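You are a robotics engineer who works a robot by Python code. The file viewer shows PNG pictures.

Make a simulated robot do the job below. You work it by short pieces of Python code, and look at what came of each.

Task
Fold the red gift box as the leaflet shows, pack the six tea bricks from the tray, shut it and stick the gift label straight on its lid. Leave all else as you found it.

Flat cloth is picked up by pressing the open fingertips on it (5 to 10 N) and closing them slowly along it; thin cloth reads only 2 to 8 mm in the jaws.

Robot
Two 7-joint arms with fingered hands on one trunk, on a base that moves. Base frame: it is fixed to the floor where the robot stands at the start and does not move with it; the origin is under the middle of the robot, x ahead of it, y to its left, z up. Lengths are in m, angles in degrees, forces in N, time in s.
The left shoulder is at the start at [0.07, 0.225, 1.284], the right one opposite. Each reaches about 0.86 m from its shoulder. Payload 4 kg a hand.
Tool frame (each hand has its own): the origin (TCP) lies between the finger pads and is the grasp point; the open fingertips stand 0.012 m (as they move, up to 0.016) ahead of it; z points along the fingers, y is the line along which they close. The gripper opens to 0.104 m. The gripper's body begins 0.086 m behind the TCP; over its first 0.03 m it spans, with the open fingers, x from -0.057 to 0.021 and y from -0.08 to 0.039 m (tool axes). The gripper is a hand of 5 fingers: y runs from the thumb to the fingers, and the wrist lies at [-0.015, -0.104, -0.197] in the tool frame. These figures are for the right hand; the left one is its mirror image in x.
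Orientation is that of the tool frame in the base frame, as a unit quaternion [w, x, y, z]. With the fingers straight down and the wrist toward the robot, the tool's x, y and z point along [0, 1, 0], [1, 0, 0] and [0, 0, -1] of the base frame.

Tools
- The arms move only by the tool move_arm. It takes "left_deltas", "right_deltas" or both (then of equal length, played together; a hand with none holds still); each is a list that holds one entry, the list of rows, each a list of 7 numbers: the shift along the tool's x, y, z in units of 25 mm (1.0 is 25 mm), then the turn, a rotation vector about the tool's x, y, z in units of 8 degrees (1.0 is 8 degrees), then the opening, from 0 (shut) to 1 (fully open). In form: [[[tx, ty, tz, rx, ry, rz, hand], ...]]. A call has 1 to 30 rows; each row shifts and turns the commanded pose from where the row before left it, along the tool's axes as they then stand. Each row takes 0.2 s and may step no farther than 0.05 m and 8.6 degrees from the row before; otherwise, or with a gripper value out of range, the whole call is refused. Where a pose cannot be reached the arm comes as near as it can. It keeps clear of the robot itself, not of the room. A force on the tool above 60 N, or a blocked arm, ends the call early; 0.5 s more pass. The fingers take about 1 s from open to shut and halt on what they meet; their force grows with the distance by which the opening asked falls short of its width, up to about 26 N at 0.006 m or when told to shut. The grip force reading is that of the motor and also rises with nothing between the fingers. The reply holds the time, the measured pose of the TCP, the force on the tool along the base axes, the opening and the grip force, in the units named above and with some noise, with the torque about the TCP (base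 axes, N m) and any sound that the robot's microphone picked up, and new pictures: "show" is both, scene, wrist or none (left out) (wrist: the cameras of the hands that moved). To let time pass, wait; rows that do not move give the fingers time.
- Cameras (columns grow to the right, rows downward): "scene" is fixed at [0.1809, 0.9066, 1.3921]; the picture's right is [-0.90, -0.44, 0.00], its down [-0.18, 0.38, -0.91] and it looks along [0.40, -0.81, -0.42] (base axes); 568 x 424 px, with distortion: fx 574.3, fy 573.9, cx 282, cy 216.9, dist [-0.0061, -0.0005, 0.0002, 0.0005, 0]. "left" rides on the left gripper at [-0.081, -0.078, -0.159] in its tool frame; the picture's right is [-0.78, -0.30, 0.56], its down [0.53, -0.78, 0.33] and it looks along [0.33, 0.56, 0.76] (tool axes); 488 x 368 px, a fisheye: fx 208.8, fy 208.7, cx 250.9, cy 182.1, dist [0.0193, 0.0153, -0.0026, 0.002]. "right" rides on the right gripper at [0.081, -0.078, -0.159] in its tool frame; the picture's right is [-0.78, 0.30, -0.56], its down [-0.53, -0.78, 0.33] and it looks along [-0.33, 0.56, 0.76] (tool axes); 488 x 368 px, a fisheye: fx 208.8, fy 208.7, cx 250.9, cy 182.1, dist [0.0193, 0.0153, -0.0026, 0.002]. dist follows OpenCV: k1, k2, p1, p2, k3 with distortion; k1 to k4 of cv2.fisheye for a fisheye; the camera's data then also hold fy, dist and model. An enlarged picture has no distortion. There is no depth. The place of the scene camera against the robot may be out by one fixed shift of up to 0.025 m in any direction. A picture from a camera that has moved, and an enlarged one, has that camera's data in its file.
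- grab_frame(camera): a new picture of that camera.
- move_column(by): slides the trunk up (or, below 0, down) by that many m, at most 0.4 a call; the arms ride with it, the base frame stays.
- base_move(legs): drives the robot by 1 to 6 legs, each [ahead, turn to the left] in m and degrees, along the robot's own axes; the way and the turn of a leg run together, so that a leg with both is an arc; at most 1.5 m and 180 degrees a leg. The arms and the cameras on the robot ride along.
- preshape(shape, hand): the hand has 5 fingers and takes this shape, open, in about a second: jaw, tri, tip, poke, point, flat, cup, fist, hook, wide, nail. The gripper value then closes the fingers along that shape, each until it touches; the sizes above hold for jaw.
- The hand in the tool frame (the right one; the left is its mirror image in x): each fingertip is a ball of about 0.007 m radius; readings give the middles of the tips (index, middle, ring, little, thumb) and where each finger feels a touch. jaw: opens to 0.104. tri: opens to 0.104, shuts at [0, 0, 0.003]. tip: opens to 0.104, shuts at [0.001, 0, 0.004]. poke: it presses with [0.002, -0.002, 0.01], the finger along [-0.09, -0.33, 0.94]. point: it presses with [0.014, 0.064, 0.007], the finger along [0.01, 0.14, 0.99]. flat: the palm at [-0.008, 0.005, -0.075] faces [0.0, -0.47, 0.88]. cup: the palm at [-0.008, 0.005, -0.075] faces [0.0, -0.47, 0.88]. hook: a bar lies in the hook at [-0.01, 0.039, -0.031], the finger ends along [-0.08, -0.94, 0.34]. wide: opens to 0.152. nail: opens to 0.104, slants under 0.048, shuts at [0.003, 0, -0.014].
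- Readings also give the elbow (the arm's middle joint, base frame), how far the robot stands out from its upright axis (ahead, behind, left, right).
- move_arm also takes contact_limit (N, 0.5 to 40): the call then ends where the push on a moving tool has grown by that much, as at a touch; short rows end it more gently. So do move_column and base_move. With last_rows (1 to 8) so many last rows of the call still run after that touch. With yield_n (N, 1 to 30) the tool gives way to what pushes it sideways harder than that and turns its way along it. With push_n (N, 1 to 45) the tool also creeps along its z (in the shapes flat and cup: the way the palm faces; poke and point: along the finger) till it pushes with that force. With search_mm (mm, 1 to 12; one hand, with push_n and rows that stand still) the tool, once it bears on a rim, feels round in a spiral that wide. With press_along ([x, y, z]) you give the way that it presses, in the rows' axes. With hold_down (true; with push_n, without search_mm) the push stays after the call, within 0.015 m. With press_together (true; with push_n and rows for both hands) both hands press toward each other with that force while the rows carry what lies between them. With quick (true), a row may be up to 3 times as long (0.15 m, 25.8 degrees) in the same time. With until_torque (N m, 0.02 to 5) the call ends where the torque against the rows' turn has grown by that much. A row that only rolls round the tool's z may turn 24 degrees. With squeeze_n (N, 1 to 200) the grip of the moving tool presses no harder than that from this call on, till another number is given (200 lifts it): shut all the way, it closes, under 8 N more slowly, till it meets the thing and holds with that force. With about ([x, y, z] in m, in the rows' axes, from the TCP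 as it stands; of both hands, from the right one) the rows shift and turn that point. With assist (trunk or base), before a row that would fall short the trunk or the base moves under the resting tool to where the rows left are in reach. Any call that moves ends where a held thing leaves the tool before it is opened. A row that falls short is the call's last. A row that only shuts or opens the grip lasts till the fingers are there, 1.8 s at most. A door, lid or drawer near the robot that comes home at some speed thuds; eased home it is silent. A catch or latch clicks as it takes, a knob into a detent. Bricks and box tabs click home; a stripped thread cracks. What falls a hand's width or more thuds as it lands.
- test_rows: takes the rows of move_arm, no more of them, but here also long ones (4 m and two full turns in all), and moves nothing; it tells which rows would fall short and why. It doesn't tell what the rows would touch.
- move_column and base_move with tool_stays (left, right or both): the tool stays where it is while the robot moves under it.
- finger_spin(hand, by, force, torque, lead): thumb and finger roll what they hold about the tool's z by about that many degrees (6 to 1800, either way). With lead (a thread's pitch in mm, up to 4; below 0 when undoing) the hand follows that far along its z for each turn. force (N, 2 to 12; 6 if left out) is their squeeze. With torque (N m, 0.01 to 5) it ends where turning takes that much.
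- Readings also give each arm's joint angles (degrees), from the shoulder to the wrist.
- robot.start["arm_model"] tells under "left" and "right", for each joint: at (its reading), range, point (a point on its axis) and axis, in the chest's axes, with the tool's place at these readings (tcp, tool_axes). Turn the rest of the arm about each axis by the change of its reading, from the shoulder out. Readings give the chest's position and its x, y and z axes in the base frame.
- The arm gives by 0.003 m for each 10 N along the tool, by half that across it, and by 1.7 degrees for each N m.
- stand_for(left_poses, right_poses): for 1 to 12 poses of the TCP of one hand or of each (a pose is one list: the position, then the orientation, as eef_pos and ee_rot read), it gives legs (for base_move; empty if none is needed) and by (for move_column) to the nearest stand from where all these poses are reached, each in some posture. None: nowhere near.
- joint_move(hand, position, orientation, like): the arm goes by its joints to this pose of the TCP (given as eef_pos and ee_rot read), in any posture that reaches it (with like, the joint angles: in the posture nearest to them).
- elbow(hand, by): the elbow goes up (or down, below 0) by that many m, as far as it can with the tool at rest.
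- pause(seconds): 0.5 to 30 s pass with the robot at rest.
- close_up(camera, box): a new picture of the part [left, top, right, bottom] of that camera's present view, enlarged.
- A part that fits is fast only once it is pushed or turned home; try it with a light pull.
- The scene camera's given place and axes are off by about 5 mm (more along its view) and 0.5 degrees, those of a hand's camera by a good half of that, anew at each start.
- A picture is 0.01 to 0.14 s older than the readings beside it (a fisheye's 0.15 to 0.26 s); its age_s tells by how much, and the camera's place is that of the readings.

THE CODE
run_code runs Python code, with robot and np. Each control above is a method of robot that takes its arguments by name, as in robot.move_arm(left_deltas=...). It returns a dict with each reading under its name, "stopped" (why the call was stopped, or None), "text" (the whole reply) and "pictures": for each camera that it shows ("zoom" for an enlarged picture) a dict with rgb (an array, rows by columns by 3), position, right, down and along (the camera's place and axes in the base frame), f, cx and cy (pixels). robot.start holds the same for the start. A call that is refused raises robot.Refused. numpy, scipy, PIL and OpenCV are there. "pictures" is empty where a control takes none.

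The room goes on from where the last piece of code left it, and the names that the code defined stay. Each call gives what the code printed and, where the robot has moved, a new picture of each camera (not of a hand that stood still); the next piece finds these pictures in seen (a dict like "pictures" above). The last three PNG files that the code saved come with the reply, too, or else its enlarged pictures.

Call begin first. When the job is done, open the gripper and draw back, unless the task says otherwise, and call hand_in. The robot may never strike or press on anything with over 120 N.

Request:
begin()

```text
The code runs in /workdir/runs/start0.
t: 0.0
left_eef_pos: [0.5971, 0.0688, 0.9852]
left_ee_rot: [0.001, 0.707, 0.707, 0.0]
left_force: [0.5, -0.2, -0.6]
left_torque: [0.03, 0.0, -0.03]
left_opening: 0.1037
left_grip_force: 0.1
left_shape: jaw
left_fingertips: [[-0.0054, 0.0581, 0.0035], [0.0109, 0.0587, 0.0045], [0.0281, 0.06, 0.0004], [0.0434, 0.0571, -0.0192], [-0.0001, -0.0589, 0.0019]]
left_joint angles: [39.1, 10.0, -36.9, 96.3, 9.3, -91.8, 37.4]
left_elbow: [0.2858, 0.2714, 1.0396]
right_eef_pos: [0.3722, -0.303, 0.9908]
right_ee_rot: [0.0, 0.707, 0.707, 0.001]
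right_force: [-0.4, 0.0, 0.0]
right_torque: [0.03, -0.01, -0.02]
right_opening: 0.1035
right_grip_force: 0.1
right_shape: jaw
right_fingertips: [[0.0068, 0.0573, 0.0026], [-0.0111, 0.0585, 0.004], [-0.028, 0.059, 0.0], [-0.0434, 0.0563, -0.0187], [-0.0002, -0.059, 0.002]]
right_joint angles: [38.2, 90.1, -64.1, 143.4, 32.6, -57.8, 71.3]
right_elbow: [0.0848, -0.5545, 1.2754]
trunk travel left (down, up): [-0.779, 0.161]
robot x, y, heading: [-0.0003, -0.0048, 0.3]
stands out: [0.674, 0.27, 0.34, 0.622]
chest position: [0.0002, 0.0005, 1.2843]
chest axes: [[1.0, 0.0, -0.0002], [0.0, 1.0, 0.0001], [0.0002, -0.0001, 1.0]]
at 0 s; pictures: scene, right, left
```

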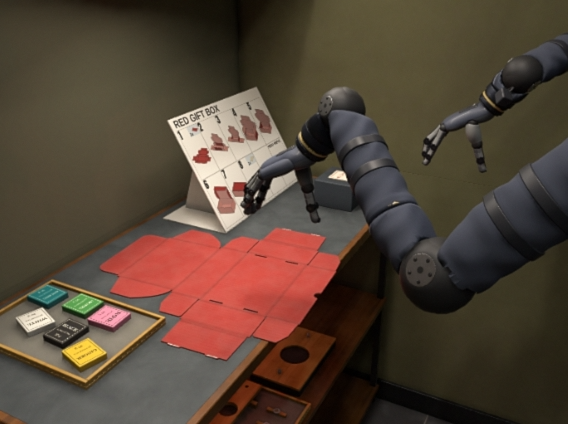

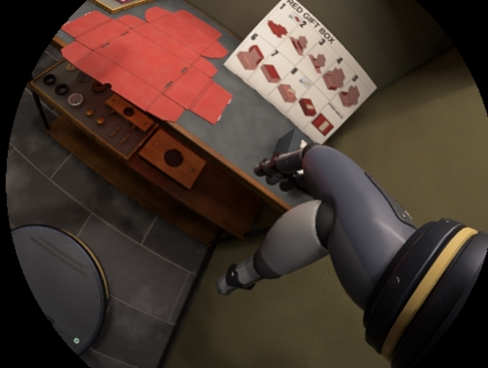

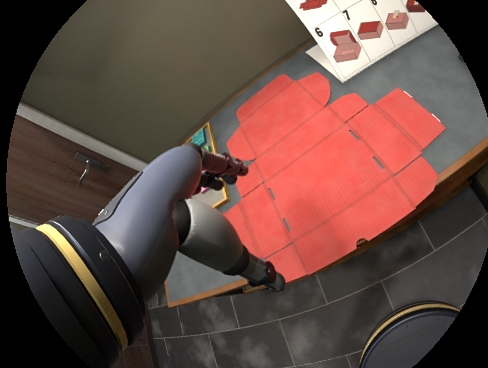

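```python
print(robot.start.keys())
print(robot.start['arm_model'])
for k,v in robot.start['pictures'].items(): print(k,{a:b for a,b in v.items() if a!='rgb'})
r=robot.close_up(camera='scene',box=[160,80,300,235])
r=robot.close_up(camera='right',box=[220,0,380,145])
r=robot.close_up(camera='scene',box=[90,210,350,370])
print(r['text'])
```

```text
dict_keys(['stopped', 'text', 't', 'left_eef_pos', 'left_ee_rot', 'left_force', 'left_torque', 'left_opening', 'left_grip_force', 'left_shape', 'left_fingertips', 'left_joint angles', 'left_elbow', 'right_eef_pos', 'right_ee_rot', 'right_force', 'right_torque', 'right_opening', 'right_grip_force', 'right_shape', 'right_fingertips', 'right_joint angles', 'right_elbow', 'trunk travel left (down, up)', 'robot x, y, heading', 'stands out', 'chest position', 'chest axes', 'pictures', 'arm_model'])
{'left': {'at': [39.06, 10.04, -36.94, 96.25, 9.26, -91.82, 37.41], 'range': [[-66.0, 170.0], [-23.0, 147.0], [-147.0, 147.0], [2.0, 144.0], [-164.0, 164.0], [-115.0, 115.0], [-172.0, 172.0]], 'point': [[0.0698, 0.1552, 0.0001], [0.0698, 0.2252, 0.0], [0.1312, 0.2424, -0.0756], [0.2883, 0.2709, -0.2438], [0.3632, 0.2128, -0.2082], [0.4928, 0.0848, -0.1021], [0.5259, 0.0848, -0.146]], 'axis': [[0.0, -1.0, 0.0001], [0.7764, 0.0001, 0.6302], [-0.6206, -0.1743, 0.7645], [-0.3788, -0.7871, -0.4869], [-0.6149, 0.6072, -0.5032], [-0.4852, -0.7943, -0.3656], [-0.6018, 0.0, 0.7987]], 'slides': [False, False, False, False, False, False, False], 'tcp': [0.5972, 0.0698, -0.2993], 'tool_axes': [[0.0, 1.0, -0.0001], [1.0, 0.0, 0.0], [0.0, -0.0001, -1.0]]}, 'right': {'at': [38.16, 90.15, -64.05, 143.4, 32.57, -57.82, 71.27], 'range': [[-66.0, 170.0], [-23.0, 147.0], [-147.0, 147.0], [2.0, 144.0], [-164.0, 164.0], [-115.0, 115.0], [-172.0, 172.0]], 'point':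 [[0.0698, -0.1548, 0.0001], [0.0698, -0.2248, 0.0001], [0.0697, -0.3238, 0.0003], [0.0873, -0.5549, -0.0079], [0.155, -0.4873, -0.0409], [0.2684, -0.3184, -0.0961], [0.3015, -0.3184, -0.1401]], 'axis': [[0.0, -1.0, 0.0001], [-0.7862, -0.0001, -0.6179], [-0.0016, -1.0, 0.0021], [0.4366, 0.0012, 0.8996], [0.5376, 0.8014, -0.262], [0.7563, -0.3209, 0.5701], [0.6019, -0.0003, -0.7986]], 'slides': [False, False, False, False, False, False, False], 'tcp': [0.3728, -0.3035, -0.2934], 'tool_axes': [[0.0, 1.0, -0.0004], [1.0, 0.0, 0.0001], [0.0001, -0.0004, -1.0]]}}
scene {'position': array([0.1809, 0.9066, 1.3921]), 'right': array([-0.8976, -0.4407,  0.    ]), 'down': array([-0.1848,  0.3764, -0.9078]), 'along': array([ 0.4001, -0.8149, -0.4193]), 'f': 574.3, 'cx': 282.0, 'cy': 216.9, 'fy': 573.9, 'dist': array([-0.0061, -0.0005,  0.0002,  0.0005,  0.    ]), 'model': 'radial', 'age_s': 0.075}
right {'position': array([ 0.2941, -0.2229,  1.1494]), 'right': array([ 0.2961, -0.7757,  0.5575]), 'down': array([-0.7774, -0.5348, -0.3311]), 'along': array([ 0.555 , -0.3354, -0.7613]), 'f': 208.8, 'cx': 250.9, 'cy': 182.1, 'fy': 208.7, 'dist': array([ 0.0193,  0.0153, -0.0026,  0.002 ]), 'model': 'fisheye', 'age_s': 0.215}
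left {'position': array([ 0.5184, -0.0117,  1.145 ]), 'right': array([-0.2969, -0.7753, -0.5576]), 'down': array([-0.7768,  0.5357, -0.3313]), 'along': array([ 0.5554,  0.3347, -0.7612]), 'f': 208.8, 'cx': 250.9, 'cy': 182.1, 'fy': 208.7, 'dist': array([ 0.0193,  0.0153, -0.0026,  0.002 ]), 'model': 'fisheye', 'age_s': 0.179}
2.18 times; it has an f, cx and cy of its own
at 0 s; pictures: 002_zoom.png, 003_zoom.png, 004_zoom.png
```

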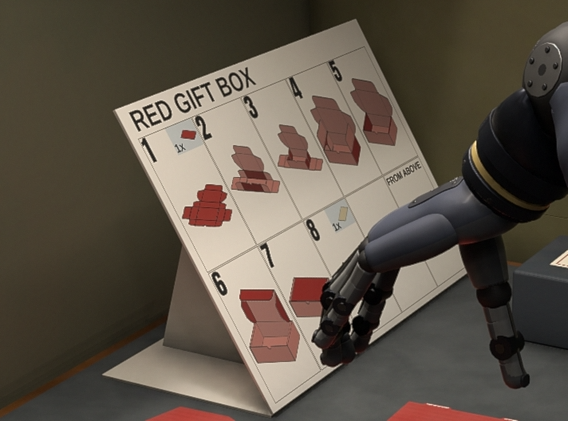

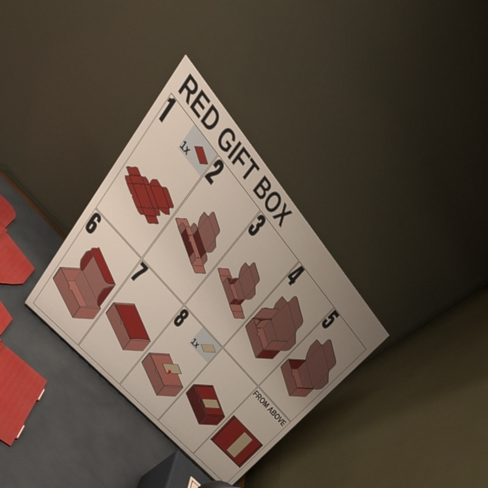

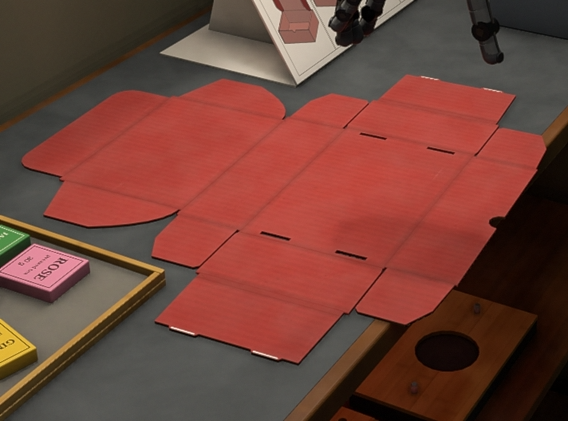

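```python
lib = r'''
import numpy as np, cv2
from PIL import Image, ImageDraw
from scipy.spatial.transform import Rotation as Rot, Slerp
np.set_printoptions(precision=4,suppress=True,linewidth=160)
A=lambda *a: np.array(a if len(a)>1 else a[0],float)
def q2R(q): return Rot.from_quat([q[1],q[2],q[3],q[0]]).as_matrix()
def R2q(R):
    q=Rot.from_matrix(R).as_quat(); return [float(q[3]),float(q[0]),float(q[1]),float(q[2])]
def Rx(a): return Rot.from_euler('x',a,degrees=True).as_matrix()
def Ry(a): return Rot.from_euler('y',a,degrees=True).as_matrix()
def Rz(a): return Rot.from_euler('z',a,degrees=True).as_matrix()
RD=np.array([[0,1,0],[1,0,0],[0,0,-1.]]).T
def unit(v): v=np.array(v,float); return v/np.linalg.norm(v)
def ray(p,uv):
    uv=np.array(uv,float).reshape(-1,1,2)
    K=np.array([[p['f'],0,p['cx']],[0,p.get('fy',p['f']),p['cy']],[0,0,1]])
    m=p.get('model')
    if m=='fisheye': n=cv2.fisheye.undistortPoints(uv,K,np.array(p['dist'],float))
    elif m=='radial': n=cv2.undistortPoints(uv,K,np.array(p['dist'],float))
    else: n=cv2.undistortPoints(uv,K,None)
    n=n.reshape(-1,2)
    d=n[:,:1]*A(p['right'])+n[:,1:]*A(p['down'])+A(p['along'])
    return d/np.linalg.norm(d,axis=1,keepdims=True)
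def onz(p,uv,z):
    d=ray(p,uv); o=A(p['position']); return o+d*((z-o[2])/d[:,2:3])
def onplane(p,uv,p0,n):
    d=ray(p,uv); o=A(p['position']); n=A(n); return o+d*(((A(p0)-o)@n)/(d@n))[:,None]
def proj(p,P):
    P=np.array(P,float).reshape(-1,3)-A(p['position'])
    c=np.stack([P@A(p['right']),P@A(p['down']),P@A(p['along'])],1)
    m=p.get('model'); fy=p.get('fy',p['f'])
    if m=='fisheye':
        r=np.hypot(c[:,0],c[:,1])+1e-12; th=np.arctan2(r,c[:,2]); k=p['dist']
        td=th*(1+k[0]*th**2+k[1]*th**4+k[2]*th**6+k[3]*th**8)
        return np.stack([p['cx']+p['f']*td*c[:,0]/r,p['cy']+fy*td*c[:,1]/r],1)
    x=c[:,0]/c[:,2]; y=c[:,1]/c[:,2]
    if m=='radial':
        k1,k2,p1,p2,k3=p['dist']; r2=x*x+y*y; g=1+k1*r2+k2*r2**2+k3*r2**3
        x,y=x*g+2*p1*x*y+p2*(r2+2*x*x),y*g+p1*(r2+2*y*y)+2*p2*x*y
    return np.stack([p['cx']+p['f']*x,p['cy']+fy*y],1)
def tri(obs):
    M=np.zeros((3,3)); b=np.zeros(3); L=[]
    for p,uv in obs:
        d=ray(p,uv)[0]; o=A(p['position']); Q=np.eye(3)-np.outer(d,d); M+=Q; b+=Q@o; L.append((Q,o))
    X=np.linalg.solve(M,b); return X,np.array([np.linalg.norm(Q@(X-o)) for Q,o in L])
def ortho(p,z,xr,yr,res=0.001,grid=0.05,name=None):
    # top view: up=+x, left=+y
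    xs=np.arange(xr[1],xr[0],-res); ys=np.arange(yr[1],yr[0],-res)
    X,Y=np.meshgrid(xs,ys,indexing='ij'); P=np.stack([X,Y,np.full_like(X,z)],-1).reshape(-1,3)
    uv=proj(p,P).astype(np.float32).reshape(len(xs),len(ys),2)
    im=cv2.remap(np.ascontiguousarray(p['rgb']).astype(np.uint8),uv[...,0],uv[...,1],cv2.INTER_CUBIC)
    if grid:
        for x in np.arange(np.ceil(xr[0]/grid)*grid,xr[1],grid):
            r=int(round((xr[1]-x)/res)); cv2.putText(im,'%.2f'%x,(2,r-2),0,0.4,(255,255,0),1)
            for y in np.arange(np.ceil(yr[0]/grid)*grid,yr[1],grid):
                c=int(round((yr[1]-y)/res)); cv2.drawMarker(im,(c,r),(0,255,255),cv2.MARKER_CROSS,5,1)
        for y in np.arange(np.ceil(yr[0]/grid)*grid,yr[1],grid):
            c=int(round((yr[1]-y)/res)); cv2.putText(im,'%.2f'%y,(c-15,12),0,0.4,(255,255,0),1)
    if name: Image.fromarray(im).save(name)
    return im
def save(im,name,s=1):
    im=np.ascontiguousarray(im).astype(np.uint8)
    if s!=1: im=cv2.resize(im,None,fx=s,fy=s,interpolation=cv2.INTER_CUBIC)
    Image.fromarray(im).save(name)
def zoom(cam,box): return robot.close_up(camera=cam,box=[int(b) for b in box])['pictures']['zoom']
def frame(cam): return robot.grab_frame(camera=cam)['pictures'][cam]
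'''
open('lib.py','w').write(lib); exec(lib)
S=robot.start['pictures']
# triangulate some features
print(tri([(S['scene'],(318,295)),(S['left'],(362,242))]))
print(tri([(S['scene'],(323,237)),(S['left'],(446,127)),(S['right'],(216,124))]))
print(tri([(S['scene'],(275,227)),(S['left'],(399,87)),(S['right'],(232,94))]))
print(tri([(S['scene'],(226,232)),(S['left'],(342,82)),(S['right'],(224,65))]))
```

```text
(array([ 0.5521, -0.0002,  0.7694]), array([0.0056, 0.0056]))
(array([ 0.6405, -0.2472,  0.7756]), array([0.0084, 0.0043, 0.0076]))
(array([ 0.765 , -0.2367,  0.7823]), array([0.0102, 0.0059, 0.0072]))
(array([ 0.8631, -0.1587,  0.7818]), array([0.0118, 0.0063, 0.0056]))
at 0 s; pictures: none, as the robot has not moved
```

```python
ortho(S['scene'],0.775,(0.45,1.15),(-0.6,0.6),0.0012,name='a.png')
ortho(S['left'],0.775,(0.45,1.15),(-0.6,0.6),0.0012,name='b.png')
ortho(S['right'],0.775,(0.45,1.15),(-0.6,0.6),0.0012,name='c.png')
```

```text
at 0 s; pictures: a.png, b.png, c.png
```

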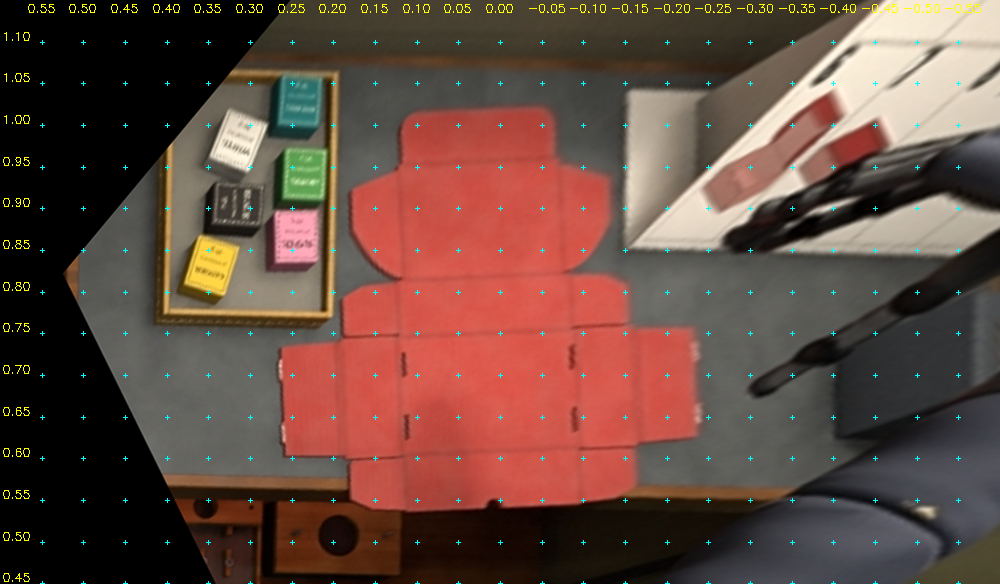

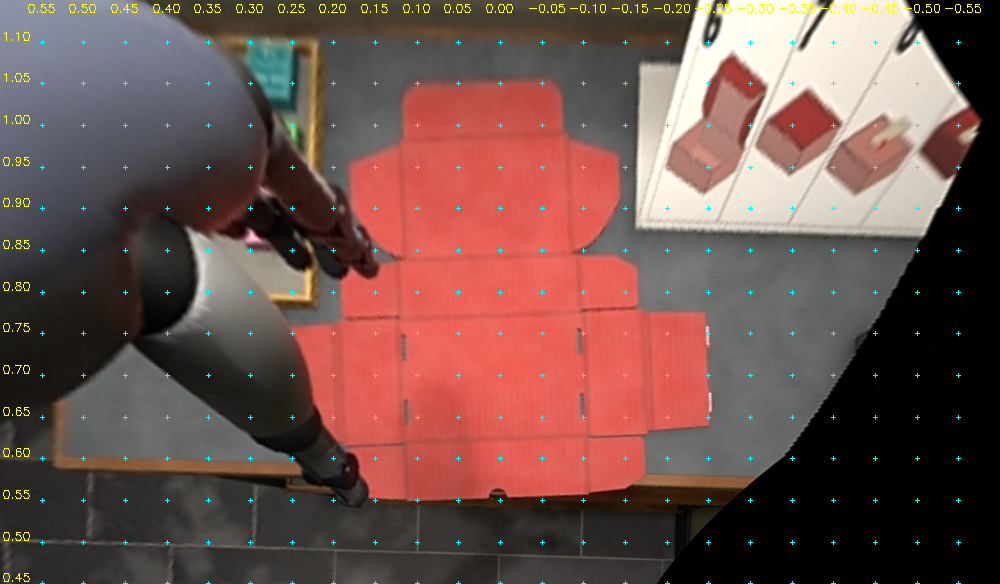

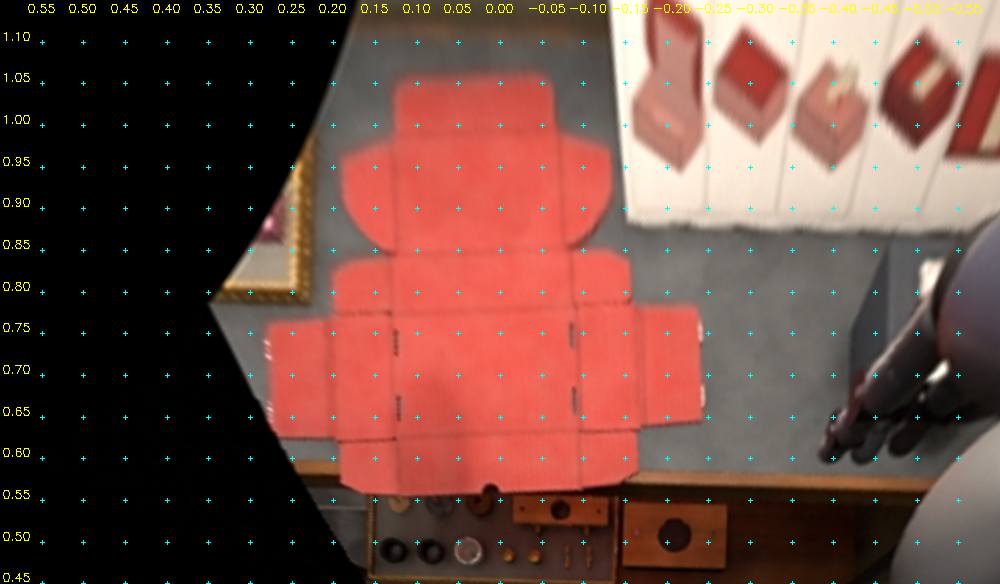

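```python
lib2 = r'''
ST={'r':robot.start}
CMD={}
def meas(h,r=None):
    r=r or ST['r']; return A(r[h+'_eef_pos']),q2R(r[h+'_ee_rot'])
GR={'left':1.0,'right':1.0}
def sync(h=None):
    for k in ([h] if h else ['left','right']): CMD[k]=meas(k)
def brief(r,hs=('left','right')):
    s='t=%.1f stop=%s'%(r['t'],r['stopped'])
    for h in hs:
        p,R=meas(h,r)
        s+='\n %s p=%s z=%s y=%s F=%s op=%.4f gf=%.1f'%(h[0].upper(),p.round(4),R[:,2].round(2),R[:,1].round(2),r[h+'_force'],r[h+'_opening'],r[h+'_grip_force'])
    known=('t:','left_eef','left_ee_rot','left_force:','left_torque','left_opening','left_grip','left_shape','left_fingertips','left_joint','left_elbow','right_eef','right_ee_rot','right_force:','right_torque','right_opening','right_grip','right_shape','right_fingertips','right_joint','right_elbow','trunk travel','robot x','stands out','chest ')
    for l in r['text'].split('\n'):
        if l.strip() and not l.startswith(known): s+='\n   | '+l
    print(s)
def mkrows(p,R,g,wps,step=0.02,astep=6.0):
    rows=[]; marks=[]
    for w in wps:
        p2=p if w[0] is None else A(w[0]); R2=R if len(w)<2 or w[1] is None else w[1]; g2=g if len(w)<3 or w[2] is None else w[2]
        rv=Rot.from_matrix(R.T@R2).as_rotvec()
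        n=max(1,int(np.ceil(max(np.linalg.norm(p2-p)/step,np.degrees(np.linalg.norm(rv))/astep)-1e-6)))
        if len(w)>3 and w[3]: n=max(n,w[3])
        pa,Ra=p,R
        for i in range(1,n+1):
            pb=p+(p2-p)*i/n; Rb=R@Rot.from_rotvec(rv*i/n).as_matrix()
            rows.append([float(v) for v in list(Ra.T@(pb-pa)/0.025)+list(np.degrees(rv)/n/8)+[g+(g2-g)*i/n]])
            pa,Ra=pb,Rb
        p,R,g=p2,R2,g2; marks.append(len(rows))
    return rows,(p,R,g)
def play(rowsd,quiet=False,**kw):
    n=max(len(v) for v in rowsd.values())
    for h,v in rowsd.items():
        while len(v)<n: v.append([0,0,0,0,0,0,v[-1][6] if v else GR[h]])
    for i in range(0,n,30):
        a={h+'_deltas':[v[i:i+30]] for h,v in rowsd.items()}
        r=robot.move_arm(**a,**kw); ST['r']=r
        for h,v in rowsd.items():
            p,R=CMD[h]
            for row in v[i:i+30]:
                p=p+R@A(row[:3])*0.025; R=R@Rot.from_rotvec(np.radians(A(row[3:6])*8)).as_matrix()
            CMD[h]=(p,R); GR[h]=v[i:i+30][-1][6]
        if r['stopped'] or 'push_n' in kw or 'yield_n' in kw:
            for h in rowsd: sync(h)
        if r['stopped']: break
    if not quiet or r['stopped']: brief(r,tuple(rowsd))
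    return r
def go(left=None,right=None,step=0.025,astep=6.0,quiet=False,**kw):
    d={}
    for h,w in (('left',left),('right',right)):
        if w is not None:
            if isinstance(w,tuple): w=[w]
            d[h]=mkrows(*CMD[h],GR[h],w,step,astep)[0]
    return play(d,quiet=quiet,**kw)
def go1(h,w,**kw): return go(**{h:w},**kw)
def test(left=None,right=None):
    d={}
    for h,w in (('left',left),('right',right)):
        if w is not None:
            if isinstance(w,tuple): w=[w]
            d[h]=mkrows(*CMD[h],GR[h],w,9,170)[0]
    n=max(len(v) for v in d.values())
    for h,v in d.items():
        while len(v)<n: v.append([0,0,0,0,0,0,v[-1][6]])
    r=robot.test_rows(**{h+'_deltas':[v] for h,v in d.items()}); print(r['text']); return r
def do(name,quiet=False,**kw):
    r=getattr(robot,name)(**kw); ST['r']=r
    if not quiet: brief(r)
    return r
def shape(h,s):
    r=do('preshape',quiet=True,shape=s,hand=h); GR[h]=1.0; return r
def tips(h,r=None):
    r=r or ST['r']; p,R=meas(h,r); return p+A(r[h+'_fingertips'])@R.T
'''
open('lib2.py','w').write(lib2); exec(lib2); sync()
r=go(right=((0.66,-0.36,1.02),RD))
print(r['text'])
p=frame('right'); save(p['rgb'],'a.png',2)
```

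```text
t=2.9 stop=None
 R p=[ 0.6615 -0.3602  1.0203] z=[-0.01  0.   -1.  ] y=[ 1.    0.   -0.01] F=[0.8, 0.7, 0.4] op=0.1035 gf=0.0
   | right joints allow a turn about the tool's z of: [120.0, -80.0]
t: 2.9
left_eef_pos: [0.5975, 0.0689, 0.9848]
left_ee_rot: [0.001, 0.707, 0.707, 0.0]
left_force: [-0.3, -0.4, 0.6]
left_torque: [-0.01, -0.03, -0.04]
left_opening: 0.1037
left_grip_force: 0.0
left_shape: jaw
left_fingertips: [[-0.0054, 0.0581, 0.0035], [0.0109, 0.0587, 0.0045], [0.0281, 0.06, 0.0004], [0.0434, 0.0571, -0.0192], [-0.0001, -0.0589, 0.0019]]
left_joint angles: [39.0, 10.0, -37.0, 96.2, 9.2, -91.7, 37.4]
left_elbow: [0.2887, 0.2701, 1.039]
right_eef_pos: [0.6615, -0.3602, 1.0203]
right_ee_rot: [-0.003, 0.707, 0.707, -0.001]
right_force: [0.8, 0.7, 0.4]
right_torque: [0.01, 0.01, -0.01]
right_opening: 0.1035
right_grip_force: 0.0
right_shape: jaw
right_fingertips: [[0.0068, 0.0573, 0.0026], [-0.0111, 0.0585, 0.004], [-0.028, 0.059, 0.0], [-0.0434, 0.0563, -0.0187], [-0.0002, -0.059, 0.002]]
right_joint angles: [61.1, 52.3, -56.9, 80.7, 56.5, -62.3, 25.3]
right_elbow: [0.2606, -0.4752, 1.1919]
right joints allow a turn about the tool's z of: [120.0, -80.0]
trunk travel left (down, up): [-0.779, 0.161]
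robot x, y, heading: [-0.0003, -0.0048, 0.3]
stands out: [0.737, 0.27, 0.34, 0.55]
chest position: [-0.001, 0.0007, 1.2847]
chest axes: [[1.0, 0.0, -0.0004], [0.0, 1.0, 0.0], [0.0004, 0.0, 1.0]]
at 3 s; pictures: scene, right, a.png
```

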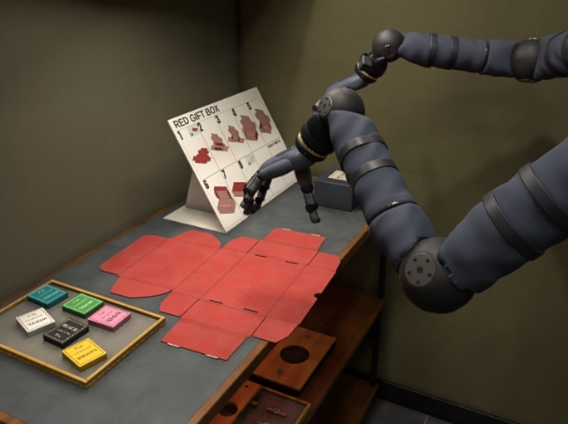

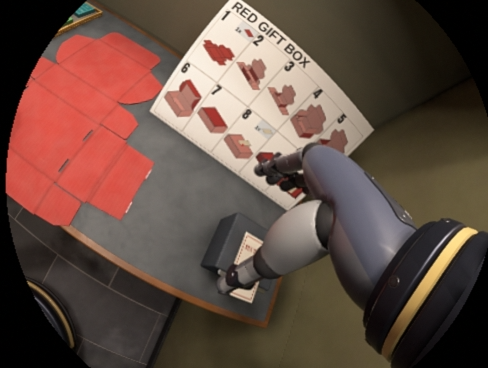

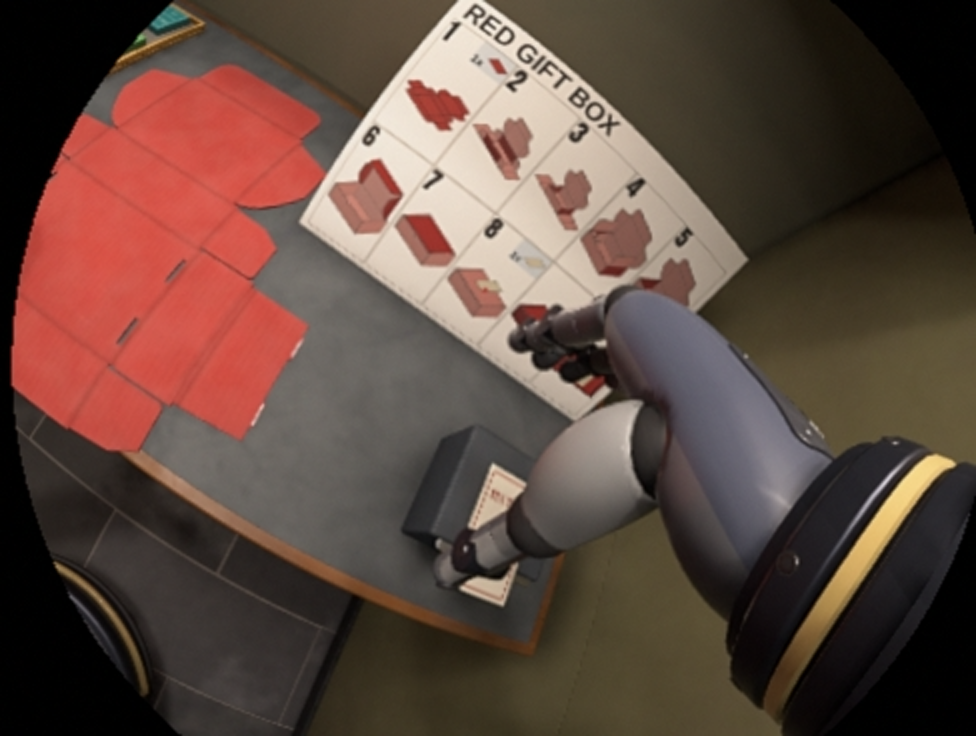

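```python
P1=seen['right']
r=go(right=((0.68,-0.47,0.98),RD))
P2=frame('right')
print(tri([(S['right'],(224,65)),(P1,(150,111))]))
def upright(z,name):
    # rotate so that world up is up
    d=ray(z,[(z['rgb'].shape[1]/2,z['rgb'].shape[0]/2)])[0]; o=A(z['position'])
    a=proj(z,[o+d*0.4,o+d*0.4+A(0,-0.01,0)]); v=a[1]-a[0]; ang=np.degrees(np.arctan2(v[1],v[0]))
    im=Image.fromarray(z['rgb']).resize((z['rgb'].shape[1]*3//2,z['rgb'].shape[0]*3//2),Image.BICUBIC).rotate(ang,Image.BICUBIC,expand=True); im.save(name)
save(P2['rgb'],'a.png',2)
```

```text
t=4.4 stop=None
 R p=[ 0.6802 -0.4701  0.9788] z=[-0.  0. -1.] y=[ 1.  0. -0.] F=[0.2, 0.0, -0.1] op=0.1035 gf=0.0
   | right joints allow a turn about the tool's z of: [100.0, -40.0]
(array([ 0.8709, -0.1572,  0.7843]), array([0.0018, 0.0018]))
at 4 s; pictures: scene, right, a.png
```

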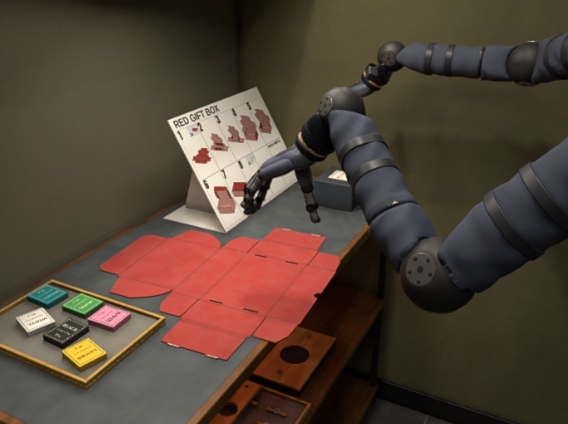

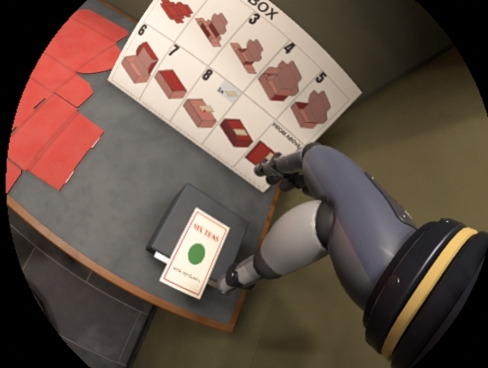

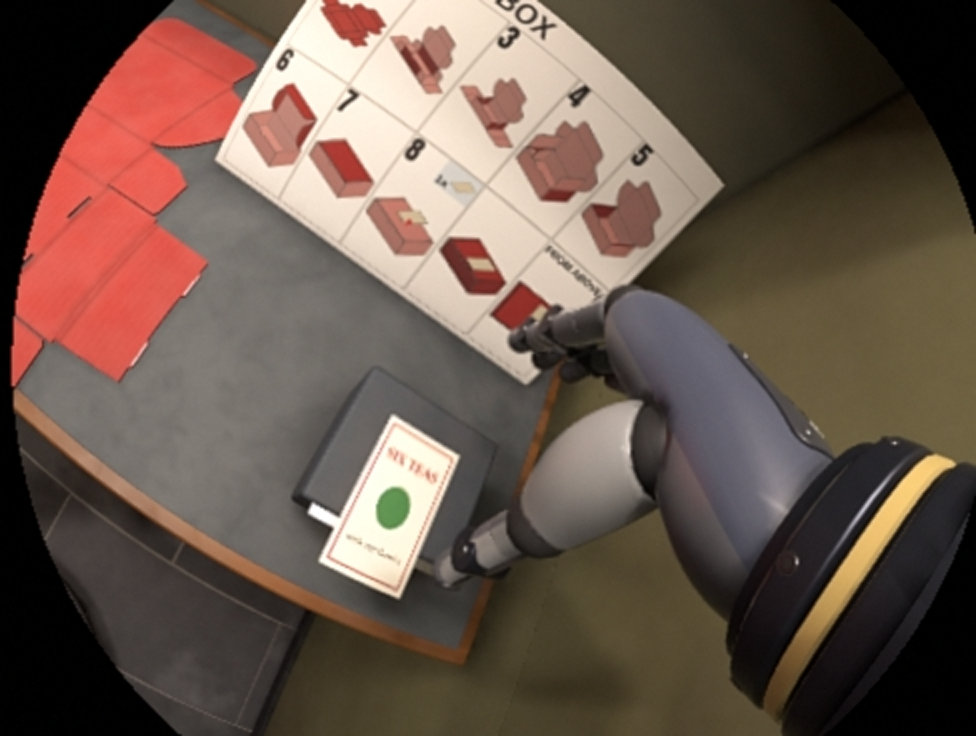

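```python
upright(zoom('right',[175,0,275,90]),'a.png')
upright(zoom('right',[250,40,345,135]),'b.png')
upright(zoom('right',[105,20,205,110]),'c.png')
```

```text
at 4 s; pictures: a.png, b.png, c.png
```

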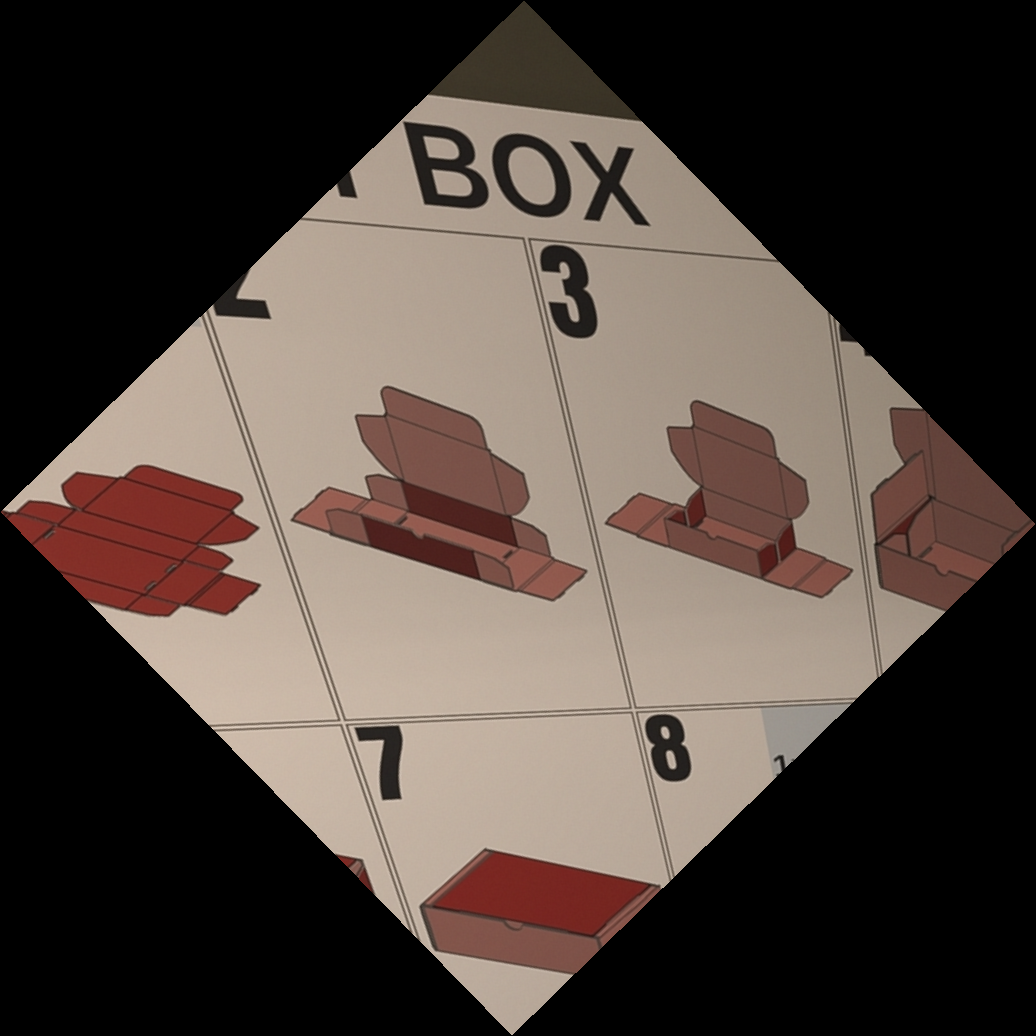

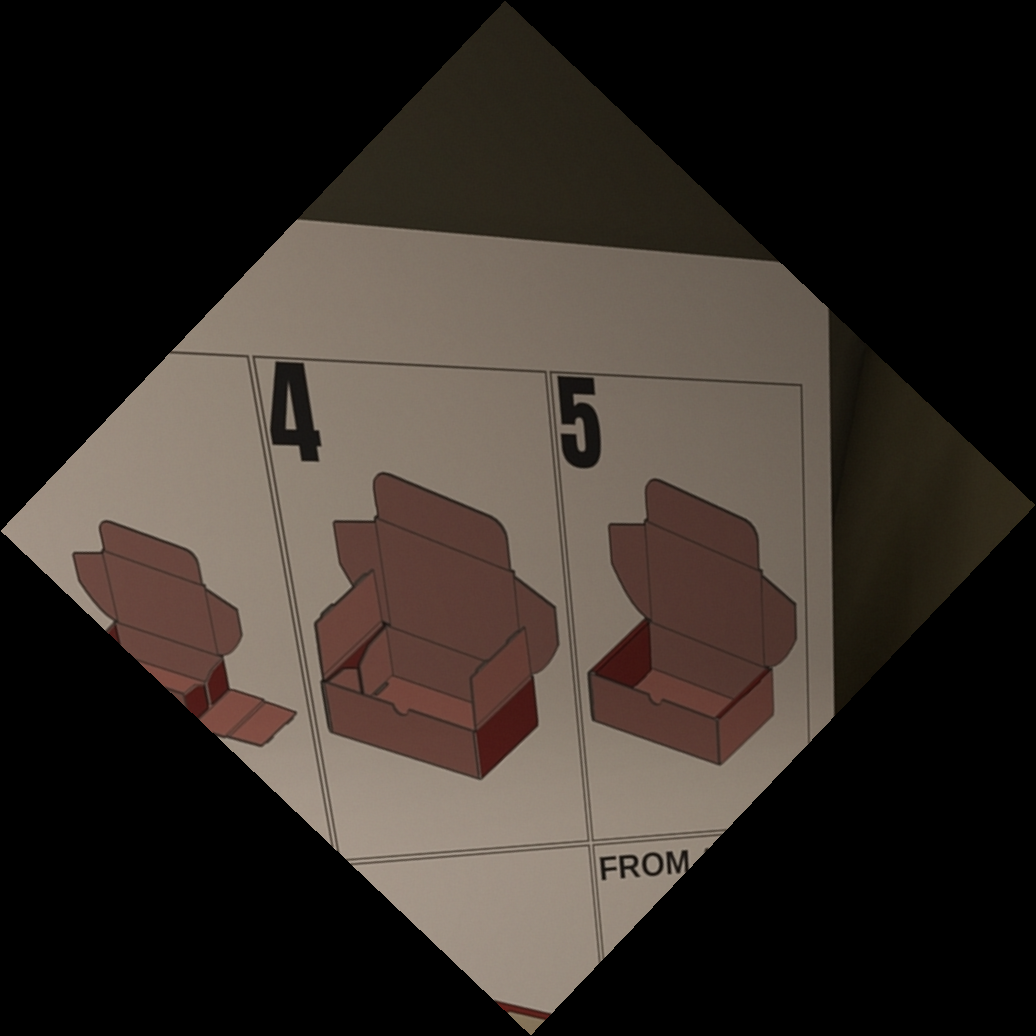

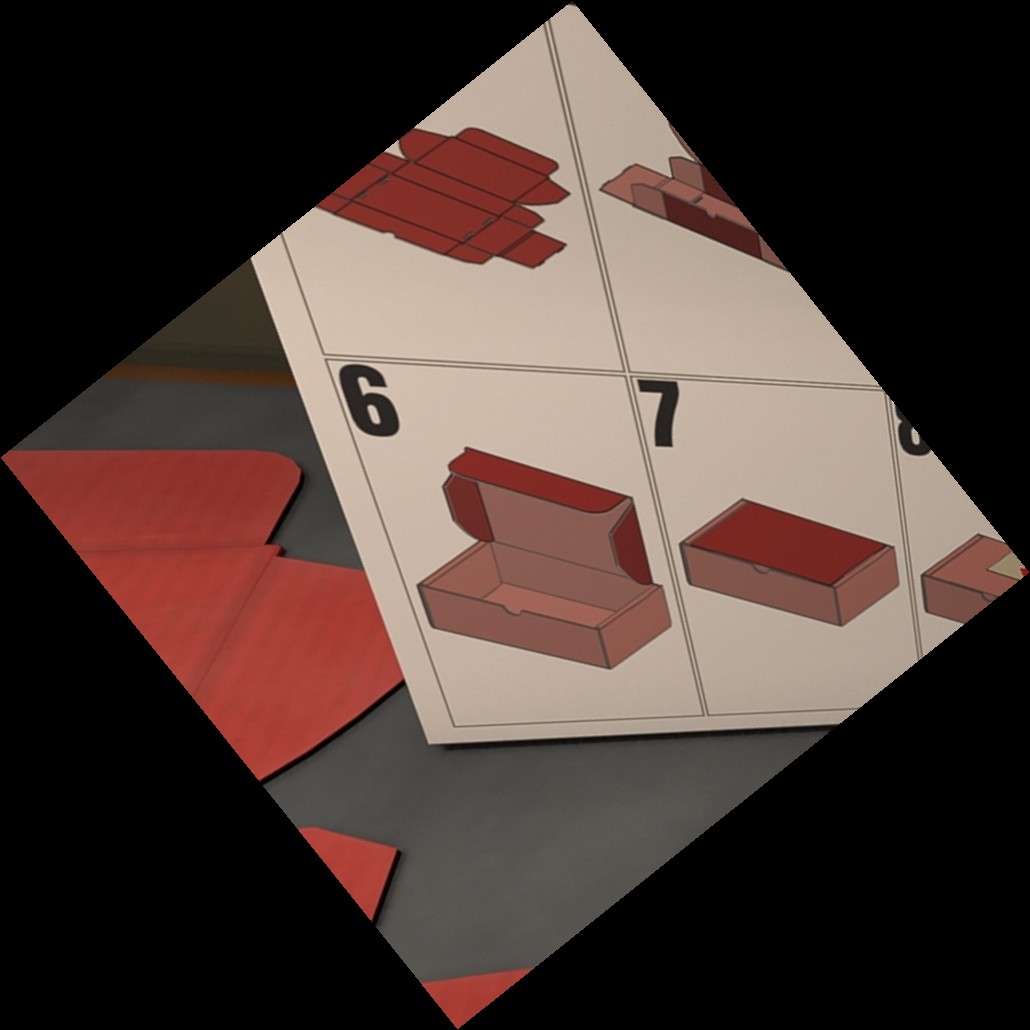

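```python
upright(zoom('right',[175,65,265,155]),'a.png')
upright(zoom('right',[215,105,305,195]),'b.png')
upright(zoom('right',[135,175,265,305]),'c.png')
```

```text
at 4 s; pictures: a.png, b.png, c.png
```

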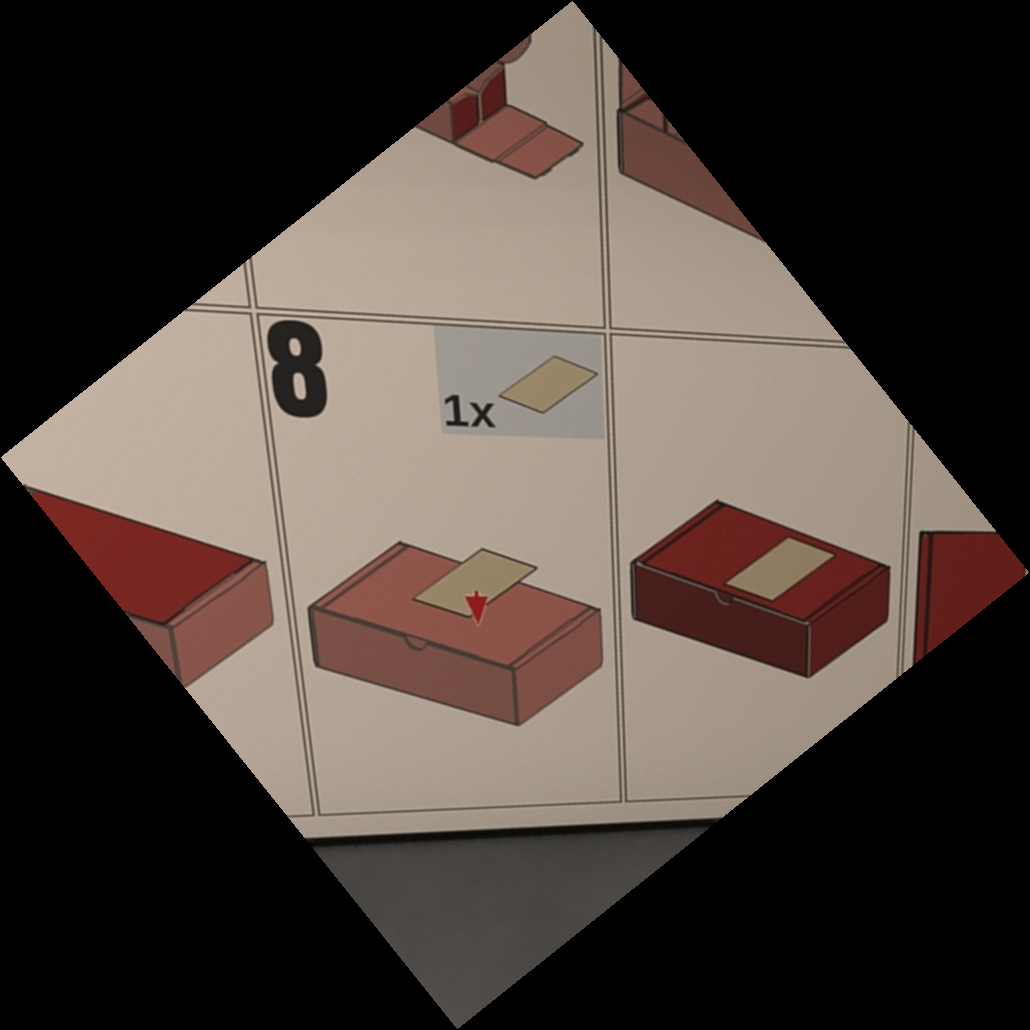

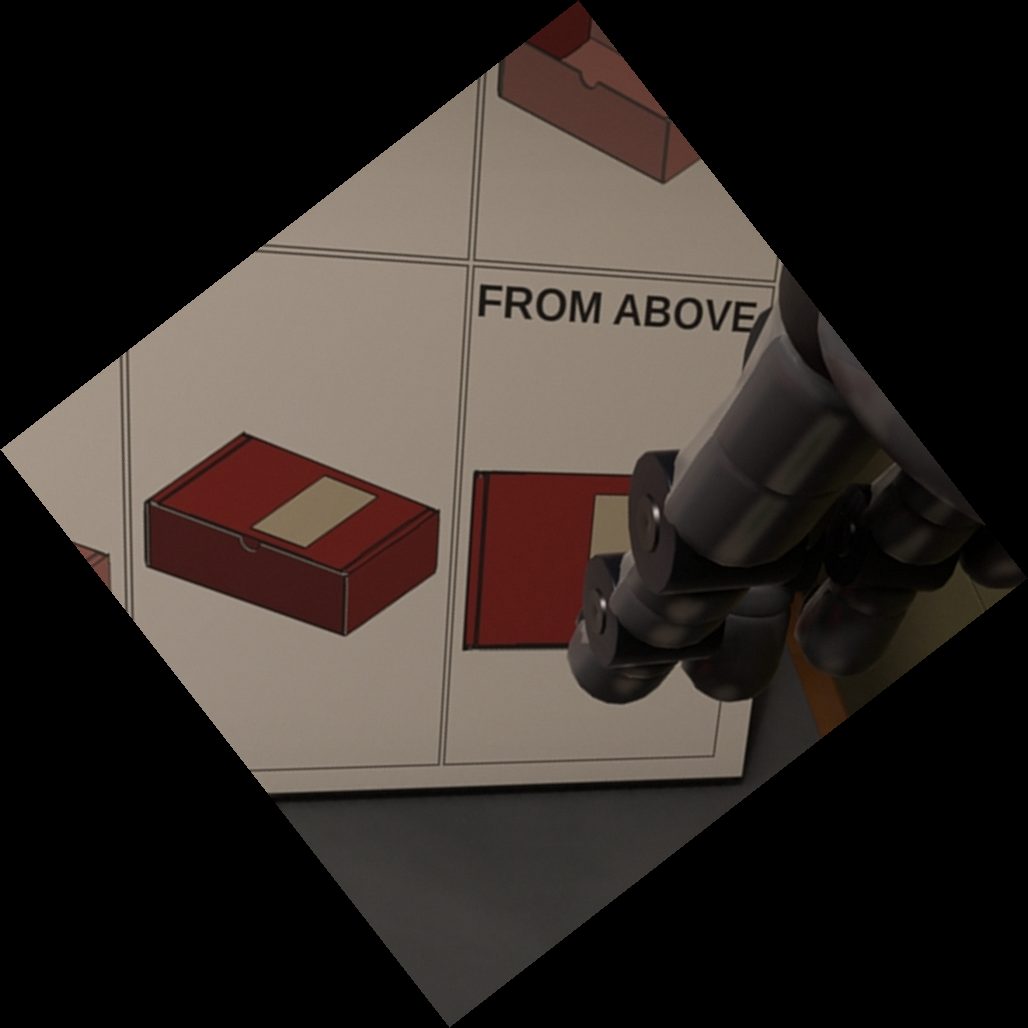

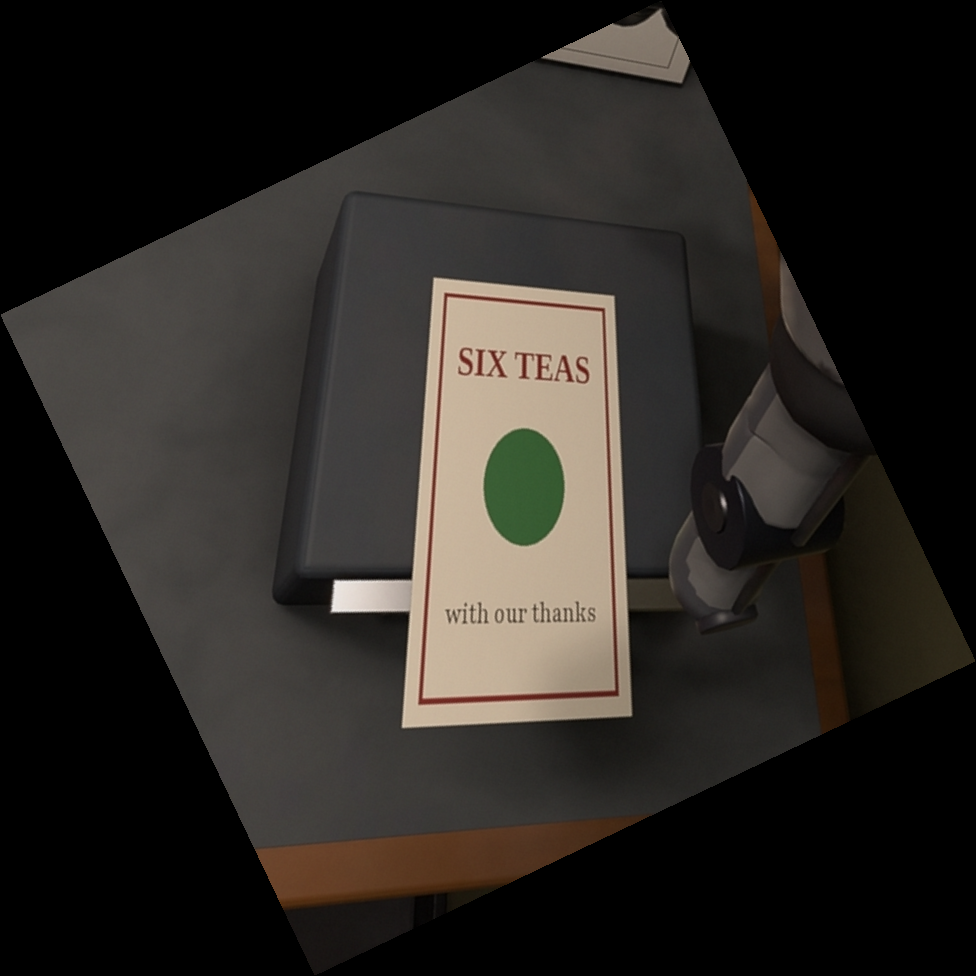

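```python
LZ1=zoom('right',[135,175,265,305])
r=go(right=((0.64,-0.55,1.0),RD),quiet=True)
P3=frame('right')
c=proj(P3,[(0.90,-0.50,0.835)])[0]; print(c)
FA=zoom('right',[c[0]-45,c[1]-45,c[0]+45,c[1]+45]); upright(FA,'a.png')
c=proj(P3,[(0.68,-0.45,0.84)])[0]
LZ2=zoom('right',[c[0]-65,c[1]-65,c[0]+65,c[1]+65]); save(LZ1['rgb'],'b.png',2); save(LZ2['rgb'],'c.png',2)
```

```text
[225.5046 118.5097]
at 6 s; pictures: scene, right, a.png, b.png, c.png
```

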